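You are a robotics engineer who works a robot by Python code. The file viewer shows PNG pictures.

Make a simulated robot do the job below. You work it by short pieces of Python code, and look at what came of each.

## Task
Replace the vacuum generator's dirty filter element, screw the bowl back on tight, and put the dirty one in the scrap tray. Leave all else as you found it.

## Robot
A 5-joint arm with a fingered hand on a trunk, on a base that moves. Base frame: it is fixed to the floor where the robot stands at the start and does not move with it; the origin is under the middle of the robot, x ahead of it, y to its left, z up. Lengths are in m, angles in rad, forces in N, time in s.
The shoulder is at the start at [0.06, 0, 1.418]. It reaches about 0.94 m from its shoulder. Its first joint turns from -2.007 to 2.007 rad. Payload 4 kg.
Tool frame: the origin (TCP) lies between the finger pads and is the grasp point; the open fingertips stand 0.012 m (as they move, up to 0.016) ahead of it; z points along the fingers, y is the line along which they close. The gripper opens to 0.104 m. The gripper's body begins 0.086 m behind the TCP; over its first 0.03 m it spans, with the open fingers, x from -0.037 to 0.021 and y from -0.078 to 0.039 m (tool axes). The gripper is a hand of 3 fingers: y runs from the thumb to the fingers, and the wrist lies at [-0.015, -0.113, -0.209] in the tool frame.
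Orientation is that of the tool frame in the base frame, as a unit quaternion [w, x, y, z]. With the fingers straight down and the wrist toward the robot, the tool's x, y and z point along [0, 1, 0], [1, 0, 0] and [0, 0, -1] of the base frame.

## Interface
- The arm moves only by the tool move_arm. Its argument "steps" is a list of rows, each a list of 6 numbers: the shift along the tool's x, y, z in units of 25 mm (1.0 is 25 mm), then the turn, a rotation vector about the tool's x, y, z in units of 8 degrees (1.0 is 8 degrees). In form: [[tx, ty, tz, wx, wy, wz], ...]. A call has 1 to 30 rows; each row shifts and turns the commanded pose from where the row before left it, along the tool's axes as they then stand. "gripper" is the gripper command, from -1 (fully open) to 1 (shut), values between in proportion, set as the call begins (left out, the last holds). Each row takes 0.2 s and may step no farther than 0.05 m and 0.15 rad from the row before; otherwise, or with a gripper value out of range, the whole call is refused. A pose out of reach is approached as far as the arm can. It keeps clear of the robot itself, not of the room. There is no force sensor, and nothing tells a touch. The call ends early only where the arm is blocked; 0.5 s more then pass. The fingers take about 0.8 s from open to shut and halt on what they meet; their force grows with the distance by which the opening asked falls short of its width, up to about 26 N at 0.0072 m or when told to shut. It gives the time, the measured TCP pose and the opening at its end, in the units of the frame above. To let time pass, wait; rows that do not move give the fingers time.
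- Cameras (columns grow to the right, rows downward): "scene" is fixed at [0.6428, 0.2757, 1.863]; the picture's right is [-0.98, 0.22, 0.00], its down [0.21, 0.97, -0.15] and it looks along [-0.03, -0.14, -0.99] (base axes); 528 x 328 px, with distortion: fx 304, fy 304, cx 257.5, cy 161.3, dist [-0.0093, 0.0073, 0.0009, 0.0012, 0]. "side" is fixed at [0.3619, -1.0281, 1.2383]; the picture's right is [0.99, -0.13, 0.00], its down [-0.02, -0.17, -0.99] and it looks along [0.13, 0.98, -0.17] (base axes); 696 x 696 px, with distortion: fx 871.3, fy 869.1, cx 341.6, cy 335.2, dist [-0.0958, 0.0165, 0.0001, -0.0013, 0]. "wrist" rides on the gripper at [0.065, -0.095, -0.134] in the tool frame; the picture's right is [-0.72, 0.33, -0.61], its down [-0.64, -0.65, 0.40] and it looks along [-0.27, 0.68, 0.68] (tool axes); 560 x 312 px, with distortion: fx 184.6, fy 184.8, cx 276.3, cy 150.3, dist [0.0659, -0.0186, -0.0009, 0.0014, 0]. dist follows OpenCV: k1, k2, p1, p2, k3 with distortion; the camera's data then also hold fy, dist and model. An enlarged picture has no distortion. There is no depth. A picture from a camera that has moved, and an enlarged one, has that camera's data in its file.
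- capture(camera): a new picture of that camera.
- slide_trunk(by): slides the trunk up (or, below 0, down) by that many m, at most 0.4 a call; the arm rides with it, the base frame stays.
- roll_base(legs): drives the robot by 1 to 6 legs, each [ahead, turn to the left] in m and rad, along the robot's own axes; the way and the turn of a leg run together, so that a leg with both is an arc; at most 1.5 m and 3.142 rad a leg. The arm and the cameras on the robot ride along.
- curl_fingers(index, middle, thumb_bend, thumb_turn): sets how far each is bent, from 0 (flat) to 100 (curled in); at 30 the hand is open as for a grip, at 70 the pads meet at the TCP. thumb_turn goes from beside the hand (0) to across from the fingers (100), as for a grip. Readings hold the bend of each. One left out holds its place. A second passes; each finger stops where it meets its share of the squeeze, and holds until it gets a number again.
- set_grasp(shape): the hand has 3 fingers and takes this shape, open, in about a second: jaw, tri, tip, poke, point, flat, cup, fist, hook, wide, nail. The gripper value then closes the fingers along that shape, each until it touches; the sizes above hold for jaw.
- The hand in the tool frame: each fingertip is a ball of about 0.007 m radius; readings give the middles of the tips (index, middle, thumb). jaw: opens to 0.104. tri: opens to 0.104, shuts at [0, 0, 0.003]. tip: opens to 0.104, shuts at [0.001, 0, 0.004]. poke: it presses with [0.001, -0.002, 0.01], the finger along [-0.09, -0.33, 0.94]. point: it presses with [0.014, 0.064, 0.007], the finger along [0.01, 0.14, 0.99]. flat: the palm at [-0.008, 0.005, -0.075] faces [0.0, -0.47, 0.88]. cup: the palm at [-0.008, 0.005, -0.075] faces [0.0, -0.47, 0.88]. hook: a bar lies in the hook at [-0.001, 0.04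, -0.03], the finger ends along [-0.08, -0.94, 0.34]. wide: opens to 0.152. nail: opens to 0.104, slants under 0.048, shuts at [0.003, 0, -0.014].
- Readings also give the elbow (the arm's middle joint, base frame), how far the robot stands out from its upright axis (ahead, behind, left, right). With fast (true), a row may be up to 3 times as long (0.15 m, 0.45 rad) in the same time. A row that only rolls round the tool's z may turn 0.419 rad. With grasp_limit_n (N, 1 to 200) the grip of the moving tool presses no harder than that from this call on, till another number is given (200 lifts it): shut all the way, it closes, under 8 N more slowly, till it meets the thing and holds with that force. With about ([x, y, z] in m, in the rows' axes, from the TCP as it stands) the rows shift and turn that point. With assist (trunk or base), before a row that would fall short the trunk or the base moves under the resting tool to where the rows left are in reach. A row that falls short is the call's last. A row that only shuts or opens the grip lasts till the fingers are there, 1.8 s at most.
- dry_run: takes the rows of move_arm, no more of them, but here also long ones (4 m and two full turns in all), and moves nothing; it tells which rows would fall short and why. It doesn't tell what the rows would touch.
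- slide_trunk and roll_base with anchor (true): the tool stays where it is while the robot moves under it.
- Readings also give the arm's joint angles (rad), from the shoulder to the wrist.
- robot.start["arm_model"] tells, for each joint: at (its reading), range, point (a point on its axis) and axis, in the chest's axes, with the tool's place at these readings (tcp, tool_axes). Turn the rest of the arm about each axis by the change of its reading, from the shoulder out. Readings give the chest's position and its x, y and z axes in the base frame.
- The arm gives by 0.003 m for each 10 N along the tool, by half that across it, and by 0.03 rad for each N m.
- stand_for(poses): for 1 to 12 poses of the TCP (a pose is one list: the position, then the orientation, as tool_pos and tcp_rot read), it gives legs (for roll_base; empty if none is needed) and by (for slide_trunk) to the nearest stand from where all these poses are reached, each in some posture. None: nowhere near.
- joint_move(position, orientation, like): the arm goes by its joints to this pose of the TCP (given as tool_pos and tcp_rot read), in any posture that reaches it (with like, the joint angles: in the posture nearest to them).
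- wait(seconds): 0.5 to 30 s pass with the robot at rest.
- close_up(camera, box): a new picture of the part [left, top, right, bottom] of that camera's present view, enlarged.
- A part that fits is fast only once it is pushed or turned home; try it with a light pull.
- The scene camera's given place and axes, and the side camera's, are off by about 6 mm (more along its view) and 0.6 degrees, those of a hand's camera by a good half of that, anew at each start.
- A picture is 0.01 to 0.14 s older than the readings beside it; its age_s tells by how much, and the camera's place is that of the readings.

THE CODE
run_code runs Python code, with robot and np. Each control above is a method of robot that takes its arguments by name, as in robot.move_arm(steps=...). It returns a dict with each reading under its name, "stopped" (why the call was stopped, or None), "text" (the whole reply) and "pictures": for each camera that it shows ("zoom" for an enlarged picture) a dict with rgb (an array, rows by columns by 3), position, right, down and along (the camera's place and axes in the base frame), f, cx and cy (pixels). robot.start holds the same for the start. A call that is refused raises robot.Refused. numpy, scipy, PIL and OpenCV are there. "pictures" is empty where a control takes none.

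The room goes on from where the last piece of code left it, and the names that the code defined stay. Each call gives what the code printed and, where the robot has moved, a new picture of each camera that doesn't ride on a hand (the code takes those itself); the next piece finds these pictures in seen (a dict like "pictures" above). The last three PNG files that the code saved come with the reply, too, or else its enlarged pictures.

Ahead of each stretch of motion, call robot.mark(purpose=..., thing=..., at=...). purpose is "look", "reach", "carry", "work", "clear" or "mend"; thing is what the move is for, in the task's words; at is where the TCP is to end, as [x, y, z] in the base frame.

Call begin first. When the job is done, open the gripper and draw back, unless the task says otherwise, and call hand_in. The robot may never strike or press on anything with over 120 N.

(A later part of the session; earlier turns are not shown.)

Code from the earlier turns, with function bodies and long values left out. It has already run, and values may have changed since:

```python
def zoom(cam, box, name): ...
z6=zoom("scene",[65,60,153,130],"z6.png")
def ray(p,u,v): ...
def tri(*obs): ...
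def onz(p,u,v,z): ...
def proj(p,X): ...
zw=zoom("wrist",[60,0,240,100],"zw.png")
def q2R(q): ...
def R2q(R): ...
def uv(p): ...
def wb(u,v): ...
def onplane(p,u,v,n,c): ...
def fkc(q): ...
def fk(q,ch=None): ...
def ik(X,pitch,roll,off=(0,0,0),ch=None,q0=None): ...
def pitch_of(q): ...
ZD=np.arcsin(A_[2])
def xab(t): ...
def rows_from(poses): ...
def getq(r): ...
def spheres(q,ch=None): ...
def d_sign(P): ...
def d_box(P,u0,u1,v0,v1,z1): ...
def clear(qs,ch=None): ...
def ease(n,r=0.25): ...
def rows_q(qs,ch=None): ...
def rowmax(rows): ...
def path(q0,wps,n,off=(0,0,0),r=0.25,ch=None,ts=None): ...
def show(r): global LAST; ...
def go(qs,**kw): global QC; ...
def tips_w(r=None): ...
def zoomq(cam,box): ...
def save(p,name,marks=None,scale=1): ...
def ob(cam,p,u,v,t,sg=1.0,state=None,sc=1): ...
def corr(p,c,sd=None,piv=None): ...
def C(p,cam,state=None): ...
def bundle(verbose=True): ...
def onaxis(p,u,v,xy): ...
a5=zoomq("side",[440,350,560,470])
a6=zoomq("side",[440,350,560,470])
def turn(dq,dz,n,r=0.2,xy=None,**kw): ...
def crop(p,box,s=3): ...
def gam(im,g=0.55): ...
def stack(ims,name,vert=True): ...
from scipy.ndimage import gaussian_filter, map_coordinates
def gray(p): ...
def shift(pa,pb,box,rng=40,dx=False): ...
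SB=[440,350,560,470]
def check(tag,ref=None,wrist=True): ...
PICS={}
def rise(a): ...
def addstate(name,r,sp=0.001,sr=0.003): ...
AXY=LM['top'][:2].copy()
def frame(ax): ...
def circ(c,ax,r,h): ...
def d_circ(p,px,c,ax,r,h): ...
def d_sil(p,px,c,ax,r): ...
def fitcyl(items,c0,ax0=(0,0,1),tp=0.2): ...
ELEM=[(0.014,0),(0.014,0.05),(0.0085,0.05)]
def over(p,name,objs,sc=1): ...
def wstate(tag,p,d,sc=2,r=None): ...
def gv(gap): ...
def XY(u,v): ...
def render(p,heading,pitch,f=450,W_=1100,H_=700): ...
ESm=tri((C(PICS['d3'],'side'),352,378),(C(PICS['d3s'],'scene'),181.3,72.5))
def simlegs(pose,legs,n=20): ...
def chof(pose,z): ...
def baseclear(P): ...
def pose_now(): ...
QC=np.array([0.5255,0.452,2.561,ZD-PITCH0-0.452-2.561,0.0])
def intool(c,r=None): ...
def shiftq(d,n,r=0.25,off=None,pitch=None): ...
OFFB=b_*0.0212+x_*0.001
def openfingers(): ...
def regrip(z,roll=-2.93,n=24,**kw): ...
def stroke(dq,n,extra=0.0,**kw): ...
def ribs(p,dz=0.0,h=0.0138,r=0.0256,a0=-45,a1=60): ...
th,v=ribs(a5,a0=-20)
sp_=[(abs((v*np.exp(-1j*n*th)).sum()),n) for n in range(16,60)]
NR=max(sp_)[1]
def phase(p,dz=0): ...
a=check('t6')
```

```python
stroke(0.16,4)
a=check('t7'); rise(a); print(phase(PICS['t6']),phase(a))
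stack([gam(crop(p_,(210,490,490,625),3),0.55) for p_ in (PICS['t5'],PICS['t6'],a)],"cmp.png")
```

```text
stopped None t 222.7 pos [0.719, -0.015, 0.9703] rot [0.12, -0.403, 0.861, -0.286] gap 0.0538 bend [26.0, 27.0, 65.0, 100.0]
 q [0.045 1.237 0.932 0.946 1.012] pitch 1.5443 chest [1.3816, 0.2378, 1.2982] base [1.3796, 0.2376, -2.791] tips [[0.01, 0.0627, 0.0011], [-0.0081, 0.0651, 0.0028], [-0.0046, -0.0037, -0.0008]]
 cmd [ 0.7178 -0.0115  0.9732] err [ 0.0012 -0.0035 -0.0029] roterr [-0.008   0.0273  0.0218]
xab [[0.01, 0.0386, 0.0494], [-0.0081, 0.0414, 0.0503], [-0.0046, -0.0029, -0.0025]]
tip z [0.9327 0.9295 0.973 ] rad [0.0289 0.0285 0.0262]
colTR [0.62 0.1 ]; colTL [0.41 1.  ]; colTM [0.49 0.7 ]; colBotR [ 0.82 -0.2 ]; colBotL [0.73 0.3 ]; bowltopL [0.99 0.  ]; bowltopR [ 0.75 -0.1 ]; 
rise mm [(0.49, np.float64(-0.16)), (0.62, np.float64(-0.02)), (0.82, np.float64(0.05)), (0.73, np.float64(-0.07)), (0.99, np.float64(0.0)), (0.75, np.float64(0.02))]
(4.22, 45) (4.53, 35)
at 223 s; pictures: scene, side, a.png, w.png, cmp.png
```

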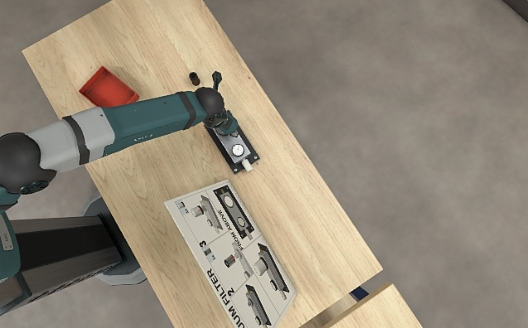

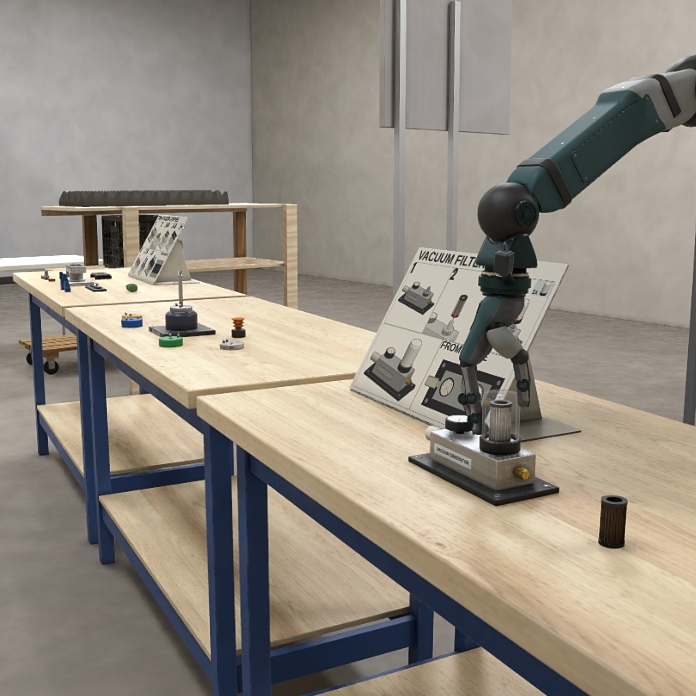

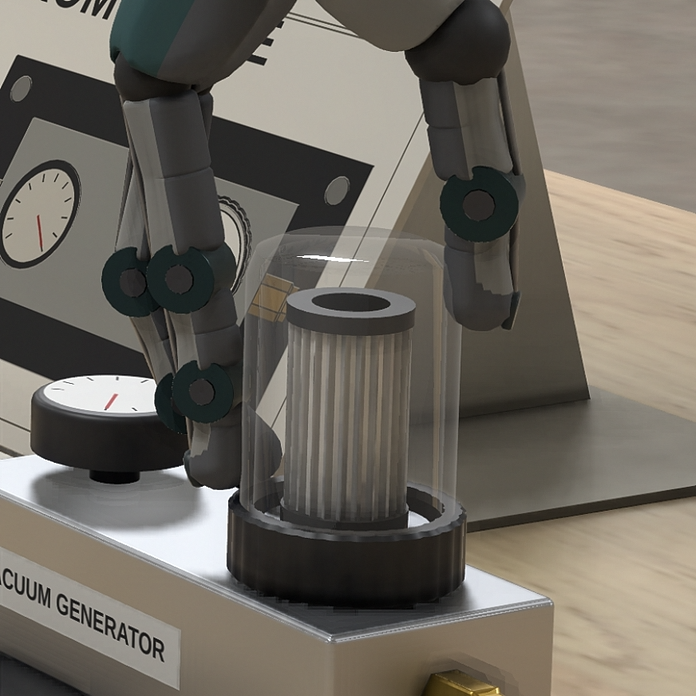

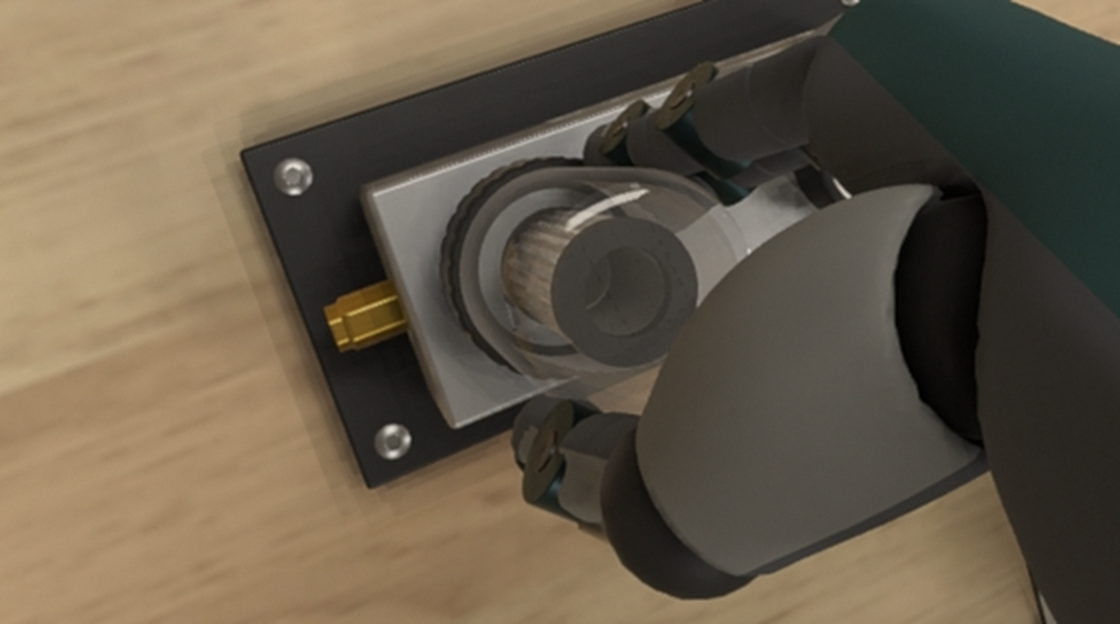

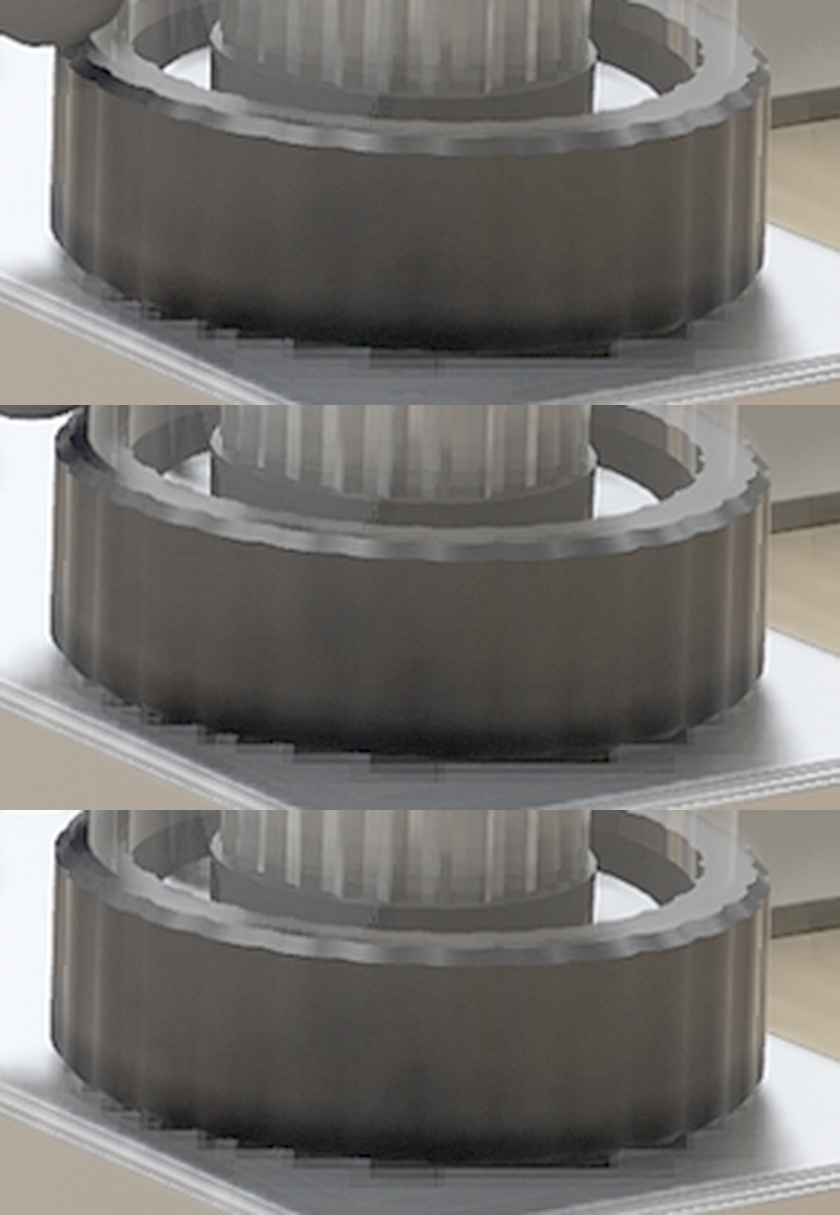

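```python
robot.mark(purpose="clear",thing="filter bowl",at=[0.718,-0.012,1.045])
r=robot.curl_fingers(index=18,middle=18,thumb_bend=50); show(r)
t=xab(r['fingertips'])
if min(t[0,2],t[1,2])<0.056 or t[2,2]>-0.018: r=robot.wait(seconds=0.5); show(r)
a=zoomq("side",SB); PICS['t8']=a; rise(a); print(phase(a))
DX=ESm[0][:2]+np.array([0.0,0.0017]); OFFD=np.array([-0.0018,-0.002,0])
p,R,_=fk(QC); X=p+R@OFFB
qs1=path(QC,[(X+[0,0,0.075],np.pi/2,0.8)],6,off=OFFB,r=0.3)
r=go(qs1)
p,R,_=fk(QC); X=p+R@OFFD
qs=path(QC,[(np.r_[X[:2]*0.45+DX*0.55,1.02],1.15,0.3),(np.r_[DX,0.945],ZD,0),(np.r_[DX,0.8975],ZD,0)],18,off=OFFD,ts=[0,0.42,0.78,1])
print(rowmax(rows_q(qs)),clear(qs))
robot.mark(purpose="reach",thing="dirty filter element",at=[float(DX[0]),float(DX[1]),0.897])
assert clear(qs)['bowl']>0.008
r=go(qs,gripper=gv(0.056),grasp_limit_n=10)
T=tips_w(); print(np.linalg.norm(T[:,:2]-ESm[0][:2],axis=1),T[:,2])
a=zoomq("side",[550,430,676,556]); save(a,'a.png',proj(C(a,'side'),T))
w=zoomq("wrist",[190,110,350,230]); over(C(w,'wrist'),'w.png',[(ESm[0]-[0,0,0.05],(0,0,1),ELEM)],2)
a2_=zoomq("side",SB); PICS['t9']=a2_; save(a2_,'a2.png'); rise(a2_); print(phase(a2_))
```

```text
stopped None t 223.9 pos [0.7163, -0.0129, 0.9707] rot [0.13, -0.392, 0.864, -0.288] gap 0.0948 bend [18.0, 18.0, 46.0, 100.0]
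 q [0.049 1.26  0.881 0.997 1.026] pitch 1.5673 chest [1.3809, 0.2391, 1.298] base [1.3796, 0.2376, -2.791] tips [[0.0095, 0.0744, -0.0055], [-0.0099, 0.0793, -0.0014], [-0.0013, -0.0342, 0.0034]]
rise mm [(0.49, np.float64(-0.16)), (0.63, np.float64(-0.07)), (0.82, np.float64(0.02)), (0.9, np.float64(0.02)), (0.99, np.float64(0.0)), (0.96, np.float64(0.0))]
(3.77, 39)
stopped None t 225.4 pos [0.7203, -0.0087, 1.0456] rot [0.161, -0.487, 0.814, -0.272] gap 0.0947 bend [18.0, 18.0, 45.0, 100.0]
 q [0.049 1.136 0.901 1.103 0.798] pitch 1.5693 chest [1.3808, 0.2391, 1.298] base [1.3796, 0.2376, -2.791] tips [[0.0095, 0.0744, -0.0055], [-0.0099, 0.0793, -0.0014], [-0.0013, -0.0342, 0.0034]]
 cmd [ 0.7204 -0.0074  1.0482] err [-0.0001 -0.0013 -0.0026] roterr [-0.0013  0.0035  0.0031]
(np.float64(0.0278), np.float64(0.1418)) {'sign': np.float64(0.179), 'bench': np.float64(0.033), 'gen': np.float64(0.077), 'bowl': np.float64(0.02), 'tray': np.float64(0.117)}
stopped None t 229.3 pos [0.7631, -0.2012, 0.8945] rot [0.0, 0.889, -0.457, -0.002] gap 0.0552 bend [49.0, 48.0, 49.0, 100.0]
 q [-0.269  1.281  1.192  0.021 -0.003] pitch 0.9233 chest [1.3806, 0.239, 1.298] base [1.3796, 0.2376, -2.791] tips [[0.0056, 0.0346, 0.0038], [-0.0118, 0.0343, 0.0039], [-0.0001, -0.0351, 0.0031]]
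 cmd [ 0.7649 -0.2001  0.8975] err [-0.0018 -0.0011 -0.003 ] roterr [ 0.0018  0.0036 -0.0009]
[0.0382 0.0392 0.032 ] [0.8907 0.8907 0.8913]
rise mm [(0.49, np.float64(-0.16)), (0.63, np.float64(-0.07)), (0.83, np.float64(0.05)), (0.9, np.float64(-0.02)), (0.99, np.float64(0.0)), (0.97, np.float64(0.0))]
(4.67, 43)
at 229 s; pictures: scene, side, a.png, w.png, a2.png
```

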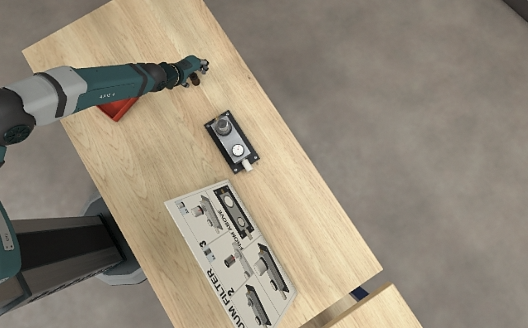

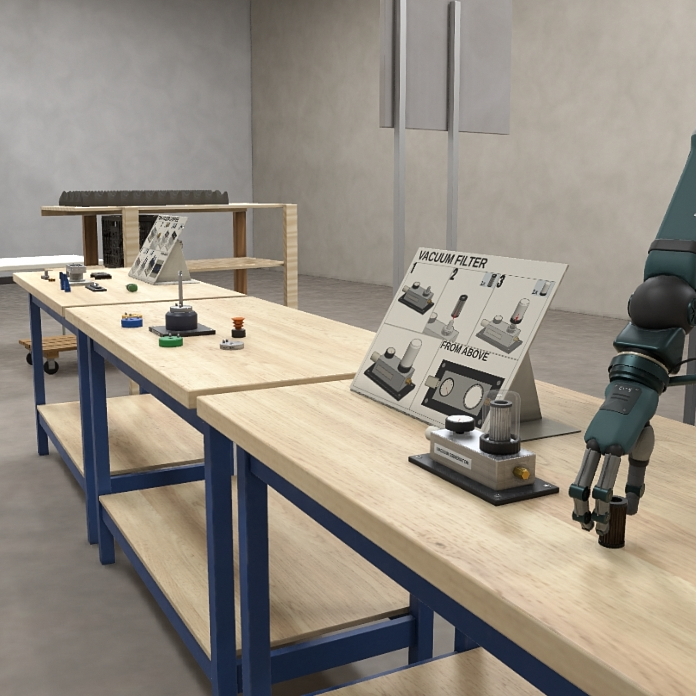

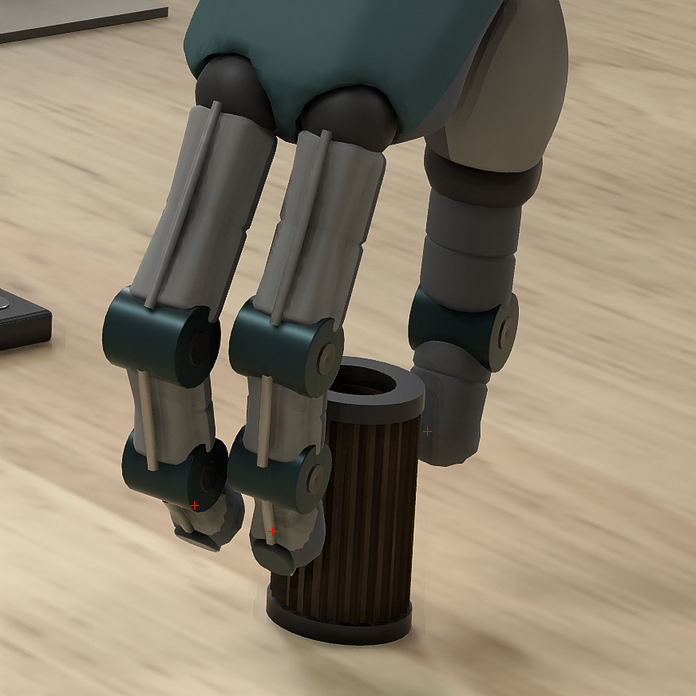

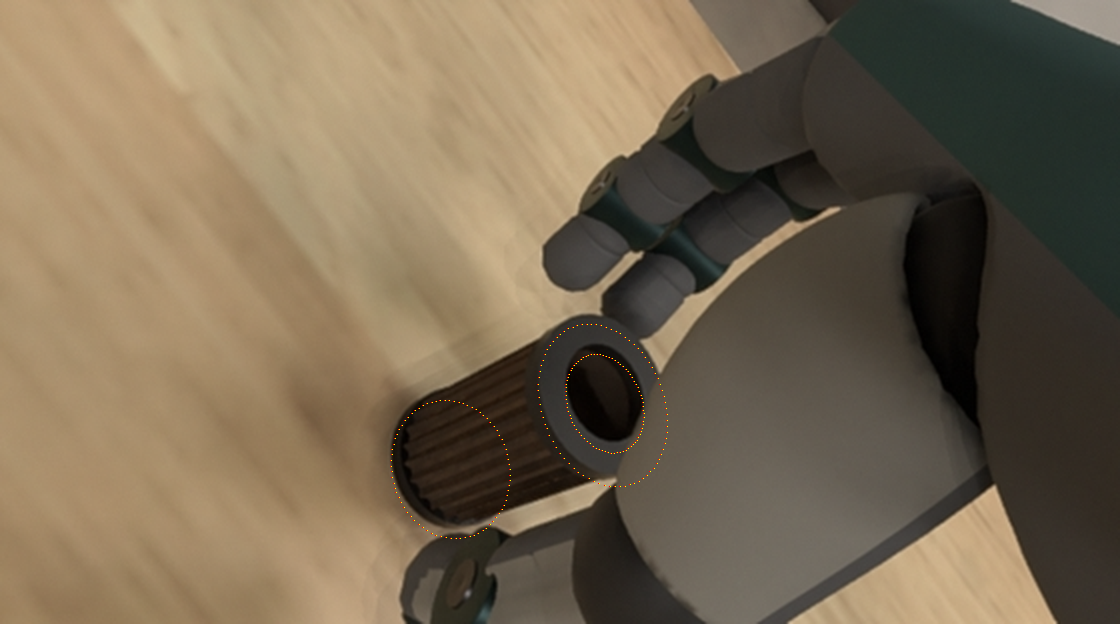

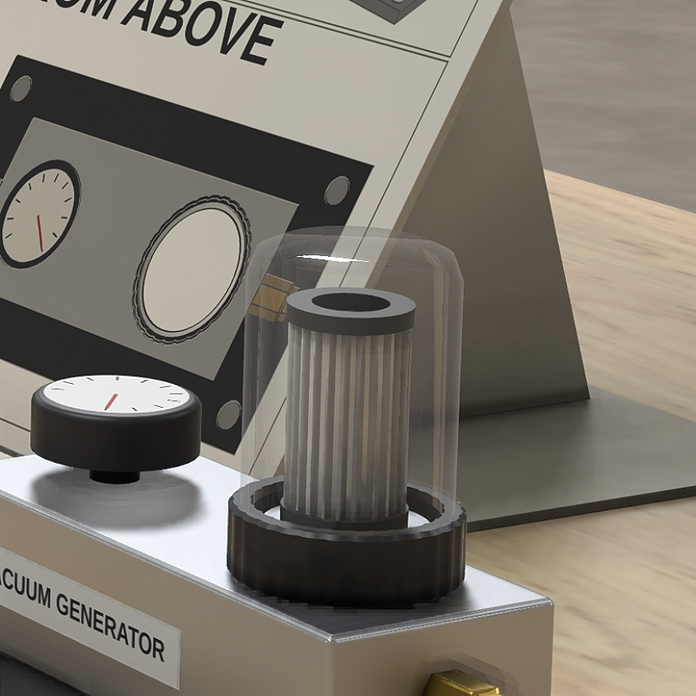

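```python
r=go([QC]*5,gripper=1.0,grasp_limit_n=10)
c6=C(z6,'scene'); cwf=C(zw,'wrist')
print(tri((c6,391,156),(cwf,385,142)))
cor=np.array([onz(c6,*c,0.895) for c in [(234,29),(122,147),(283,277),(391,156)]]); TC=cor.mean(0); print(cor,TC,uv(TC),np.linalg.norm(cor[0]-cor[1]),np.linalg.norm(cor[1]-cor[2]))
print('inner floor corners',[onz(c6,*c,0.863)[:2] for c in [(253,51),(152,162)]],'outer bottom',[onz(c6,*c,0.861)[:2] for c in [(407,172),(302,289)]])
a=zoomq("side",[550,430,676,556]); save(a,'a.png')
w=zoomq("wrist",[190,110,350,230]); save(w,'w.png',None,2)
```

```text
stopped None t 231.9 pos [0.764, -0.2027, 0.8957] rot [0.0, 0.889, -0.457, -0.002] gap 0.0191 bend [63.0, 62.0, 61.0, 100.0]
 q [-0.269  1.281  1.194  0.019 -0.003] pitch 0.9233 chest [1.3808, 0.2391, 1.298] base [1.3796, 0.2376, -2.791] tips [[0.0062, 0.0159, 0.0034], [-0.0115, 0.0159, 0.005], [0.0001, -0.0199, 0.0033]]
 cmd [ 0.7649 -0.2001  0.8975] err [-0.0009 -0.0026 -0.0018] roterr [ 0.0018  0.0036 -0.0009]
(array([ 0.9661, -0.1818,  0.8976]), [0.0055, 0.0055])
[[ 1.0639 -0.3107  0.895 ]
 [ 1.156  -0.2386  0.895 ]
 [ 1.0565 -0.1167  0.895 ]
 [ 0.9669 -0.1891  0.895 ]] [ 1.0608 -0.2138  0.895 ] [-0.5615  0.9251] 0.11699725990800418 0.15736141130049583
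inner floor corners [array([ 1.0662, -0.3091]), array([ 1.1525, -0.2388])] outer bottom [array([ 0.9685, -0.1902]), array([ 1.0586, -0.1182])]
at 232 s; pictures: scene, side, a.png, w.png
```

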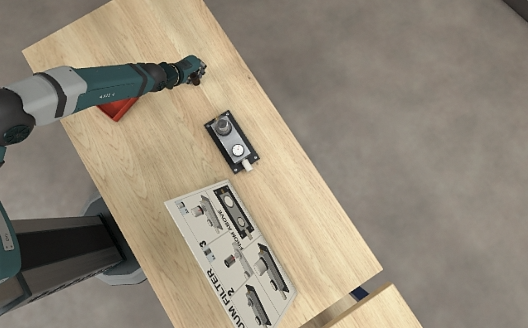

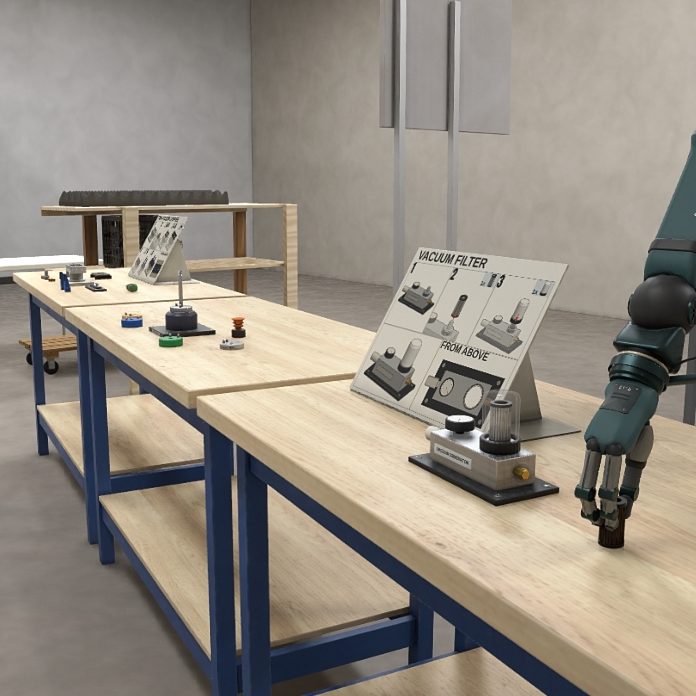

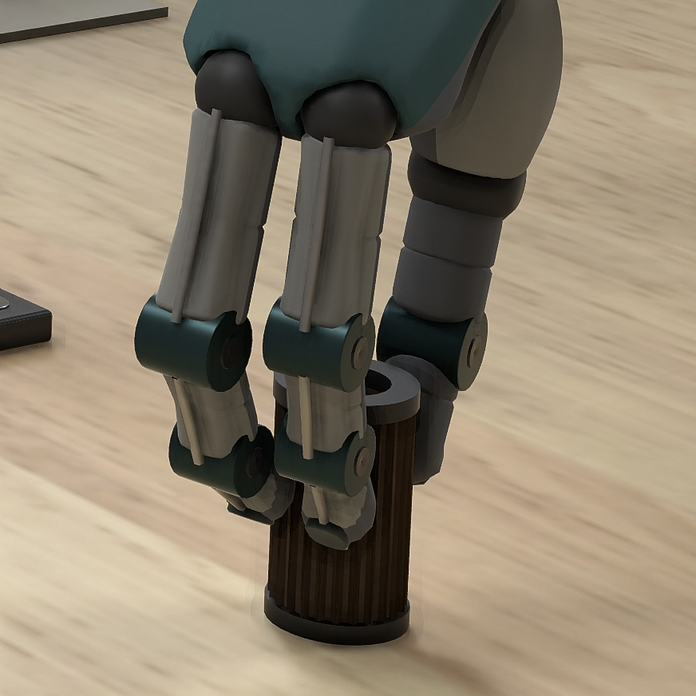

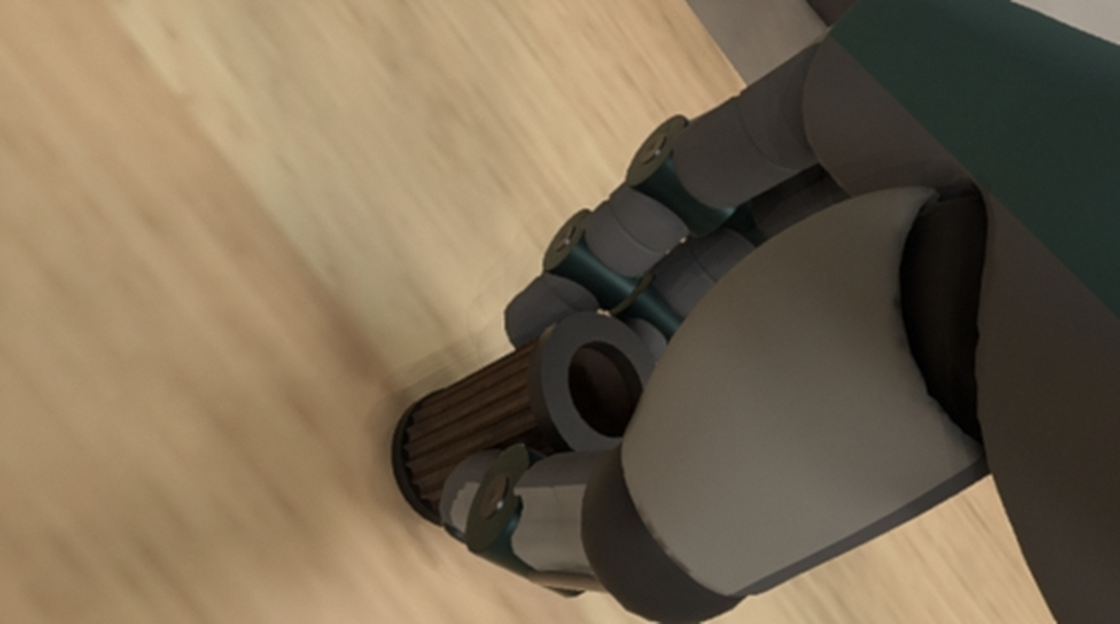

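```python
p,R,_=fk(QC); X=p+R@OFFD; TT=np.array([1.060,-0.212])
robot.mark(purpose="carry",thing="dirty filter element (to the scrap tray)",at=[1.06,-0.212,0.90])
qs=path(QC,[(np.r_[X[:2],0.917],ZD,0),(np.r_[X[:2]*0.75+TT*0.25,0.96],ZD,0),(np.r_[X[:2]*0.25+TT*0.75,0.968],ZD,0),(np.r_[TT,0.94],ZD,0),(np.r_[TT,0.915],ZD,0),(np.r_[TT,0.9005],ZD,0)],22,off=OFFD,ts=[0,0.1,0.28,0.55,0.76,0.88,1])
for q in qs[::2]:
    p,R,_=fk(q); X_=p+R@OFFD; print(round(X_[2]-0.037,3), np.linalg.norm(X_[:2]-TT).round(3),end=' | ')
print(rowmax(rows_q(qs)))
r=go(qs)
w=zoomq("wrist",[130,90,390,280]); PICS['k1w']=w; save(w,'w.png',None,2)
s=zoomq("scene",[65,60,153,130]); PICS['k1s']=s; save(s,'s.png',None,2)
```

```text
0.861 0.295 | 0.866 0.295 | 0.879 0.295 | 0.909 0.262 | 0.925 0.2 | 0.93 0.131 | 0.931 0.07 | 0.918 0.017 | 0.896 0.0 | 0.874 0.0 | 0.866 0.0 | 0.864 0.0 | (np.float64(0.0355), np.float64(0.0447))
stopped None t 236.8 pos [1.0613, -0.216, 0.8981] rot [0.002, 0.959, -0.283, 0.0] gap 0.0213 bend [64.0, 63.0, 61.0, 100.0]
 q [-0.642  0.991  2.004 -0.501 -0.002] pitch 0.9233 chest [1.3809, 0.2391, 1.298] base [1.3796, 0.2376, -2.791] tips [[0.0062, 0.0159, 0.0034], [-0.0115, 0.0167, 0.004], [0.0001, -0.0199, 0.0033]]
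 cmd [ 1.0604 -0.2147  0.9005] err [ 0.0009 -0.0013 -0.0024] roterr [-0.0038  0.0011  0.0011]
at 237 s; pictures: scene, side, w.png, s.png
```

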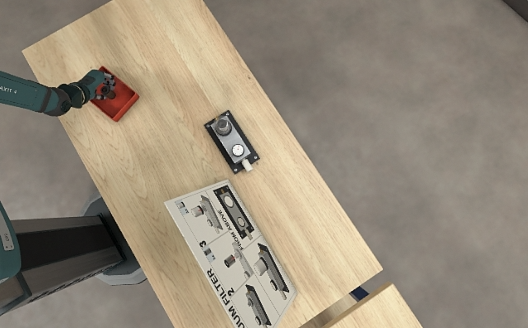

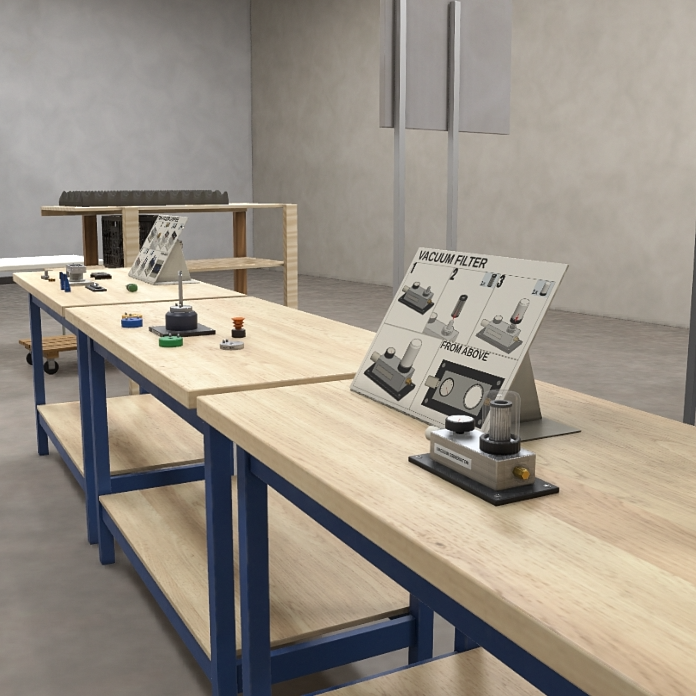

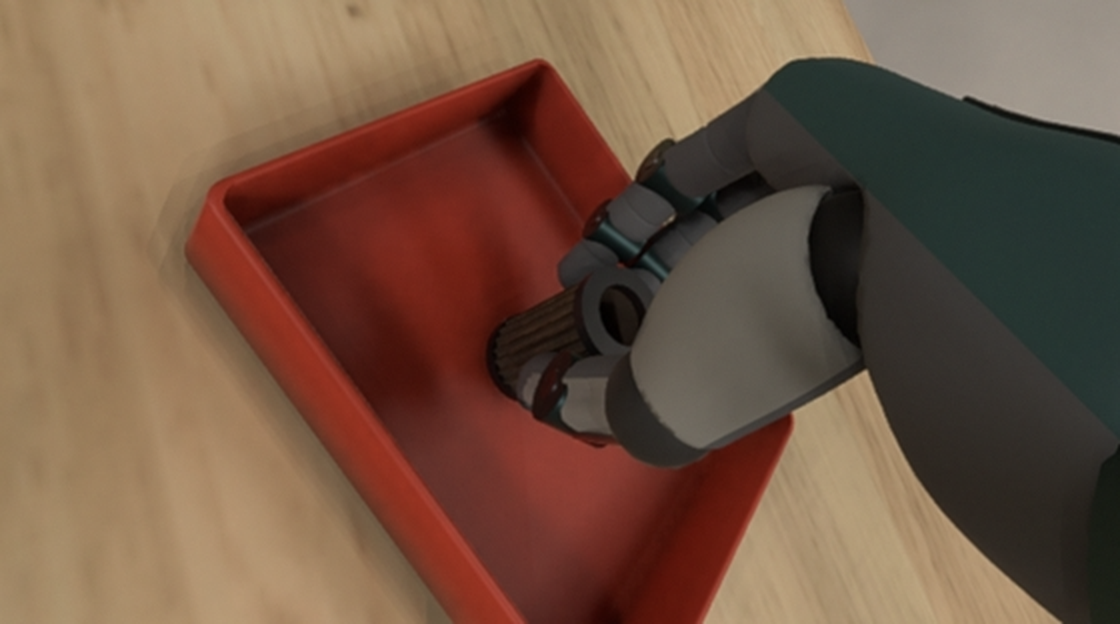

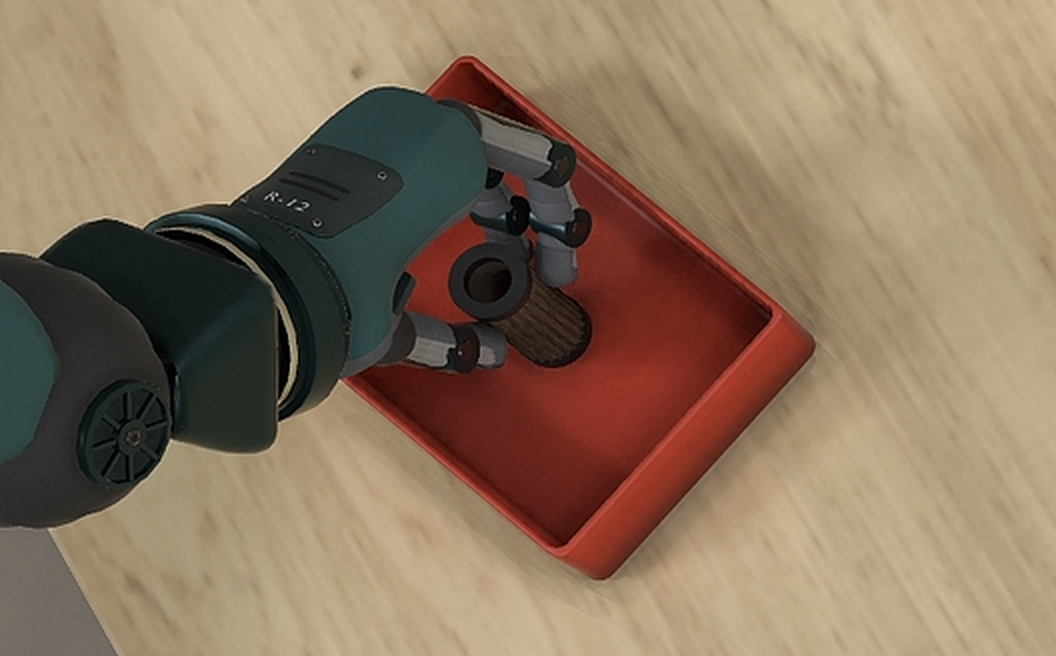

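```python
r=go(shiftq([0,0,-0.0012],1,off=OFFD))
robot.mark(purpose="clear",thing="dirty filter element",at=[1.09,-0.16,1.04])
r=go([QC]*3,gripper=gv(0.046))
print('gap',r['finger_gap'])
p,R,_=fk(QC); X=p+R@OFFD
qs=path(QC,[(X+[0,0,0.045],ZD,0),(np.r_[X[:2]+[0.03,0.05],1.04],ZD,0)],10,off=OFFD,ts=[0,0.35,1])
print(max(q[2] for q in qs),rowmax(rows_q(qs)))
r=go(qs[:5]); r=go(qs[4:],gripper=-1.0)
s=zoomq("scene",[65,60,153,130]); save(s,'s.png',None,2)
a=zoomq("side",[400,370,570,515]); save(a,'a.png')
w=robot.capture(camera="wrist")["pictures"]["wrist"]; save(w,'w.png',None,2)
af=zoomq("side",SB); rise(af); print(phase(af))
```

```text
stopped None t 237.2 pos [1.0613, -0.2157, 0.8979] rot [0.002, 0.959, -0.283, 0.0] gap 0.0211 bend [63.0, 63.0, 61.0, 100.0]
 q [-0.641  0.991  2.005 -0.504 -0.002] pitch 0.9213 chest [1.3809, 0.2391, 1.298] base [1.3796, 0.2376, -2.791] tips [[0.0052, 0.0164, 0.0044], [-0.0115, 0.0167, 0.004], [0.0001, -0.0199, 0.0033]]
 cmd [ 1.0604 -0.2147  0.8993] err [ 0.0009 -0.001  -0.0014] roterr [-0.0038  0.0011  0.0011]
stopped None t 238.5 pos [1.0597, -0.2153, 0.8979] rot [0.002, 0.959, -0.283, 0.0] gap 0.0453 bend [53.0, 52.0, 53.0, 100.0]
 q [-0.642  0.995  2.004 -0.503 -0.002] pitch 0.9253 chest [1.3808, 0.2391, 1.298] base [1.3796, 0.2376, -2.791] tips [[0.0064, 0.0298, 0.0039], [-0.0109, 0.0296, 0.004], [0.0003, -0.0308, 0.003]]
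 cmd [ 1.0604 -0.2147  0.8993] err [-0.0007 -0.0006 -0.0014] roterr [-0.0038  0.0011  0.0011]
gap 0.0453
2.3434094364552354 (np.float64(0.0257), np.float64(0.0013))
stopped None t 239.7 pos [1.0606, -0.2149, 0.9447] rot [0.002, 0.959, -0.283, 0.0] gap 0.0457 bend [52.0, 52.0, 53.0, 100.0]
 q [-0.642  0.857  2.072 -0.436 -0.002] pitch 0.9223 chest [1.3809, 0.2392, 1.2979] base [1.3796, 0.2376, -2.791] tips [[0.0064, 0.0298, 0.0039], [-0.0109, 0.0296, 0.004], [0.0003, -0.0308, 0.003]]
 cmd [ 1.0605 -0.2146  0.9471] err [ 0.0001 -0.0003 -0.0024] roterr [-0.0038  0.0011  0.0011]
stopped None t 241.3 pos [1.0901, -0.1645, 1.0378] rot [0.001, 0.959, -0.284, -0.001] gap 0.1032 bend [31.0, 30.0, 30.0, 97.0]
 q [-0.637  0.51   2.346 -0.363 -0.005] pitch 0.9223 chest [1.3809, 0.2393, 1.298] base [1.3796, 0.2376, -2.791] tips [[0.0065, 0.057, 0.0029], [-0.0111, 0.0591, 0.0035], [0.0, -0.0591, 0.0022]]
 cmd [ 1.0904 -0.1647  1.04  ] err [-0.0003  0.0002 -0.0022] roterr [-0.0013  0.0025  0.0037]
rise mm [(0.49, np.float64(-0.16)), (0.63, np.float64(-0.07)), (0.83, np.float64(0.05)), (0.9, np.float64(-0.02)), (0.99, np.float64(0.0)), (0.96, np.float64(0.0))]
(4.48, 38)
at 241 s; pictures: scene, side, s.png, a.png, w.png
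```

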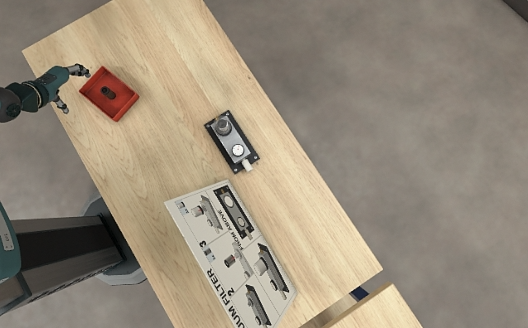

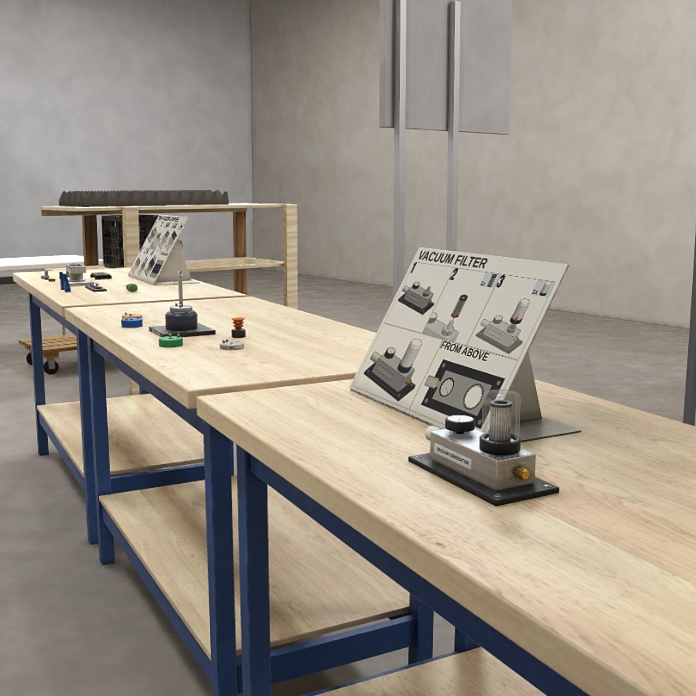

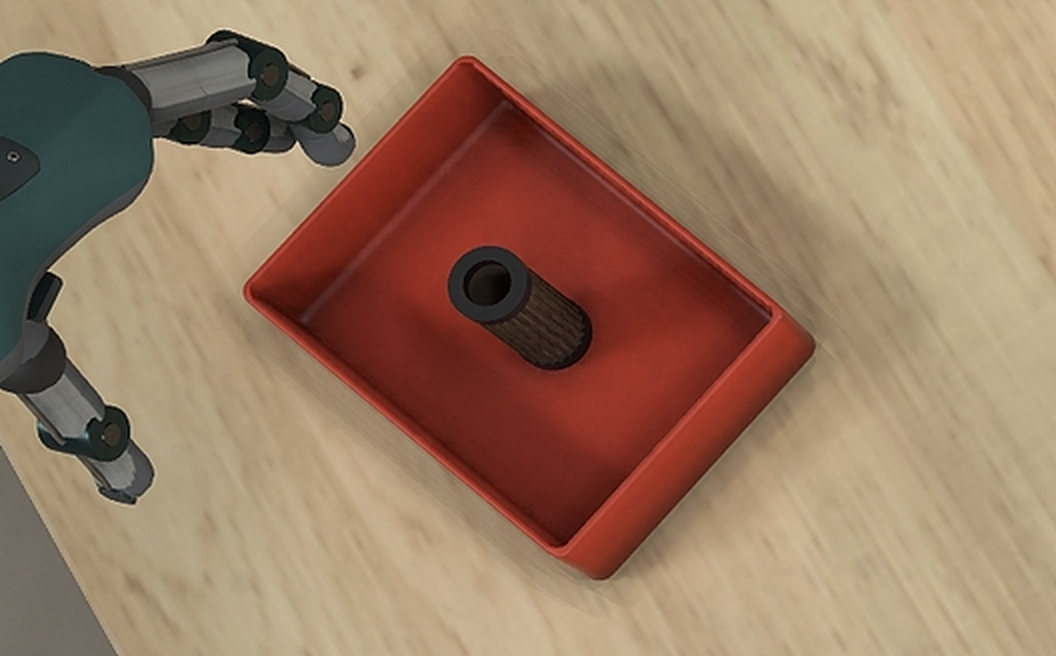

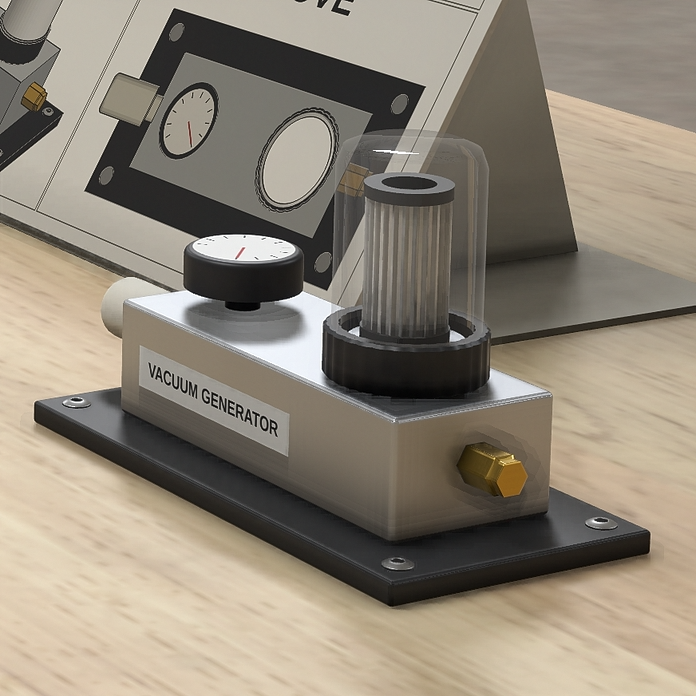

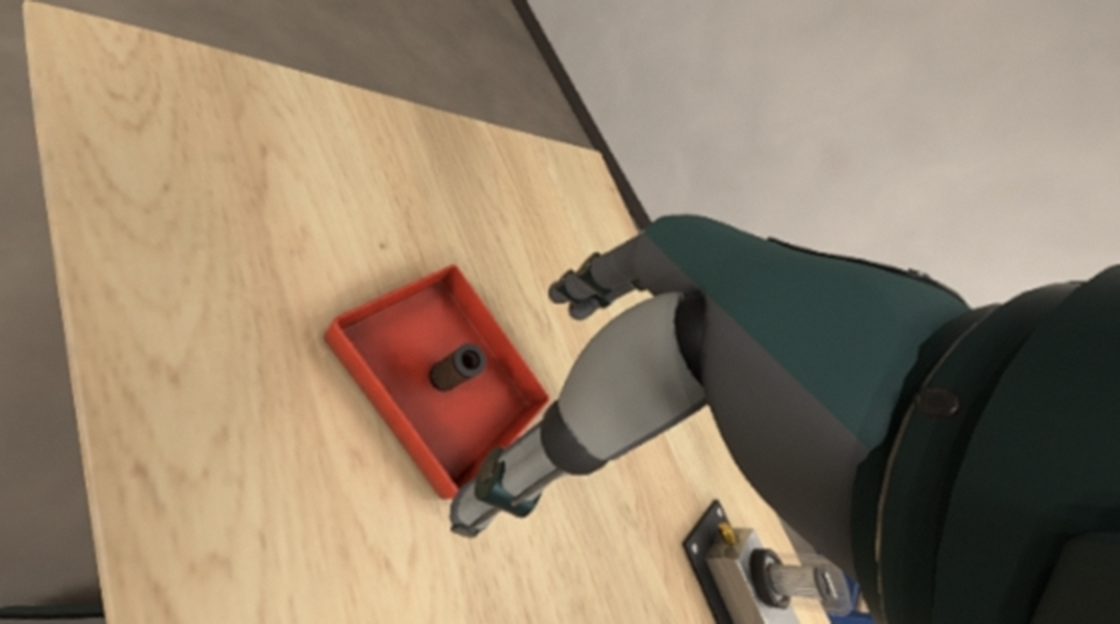

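Request:
hand_in()

```text
Handed in.
```

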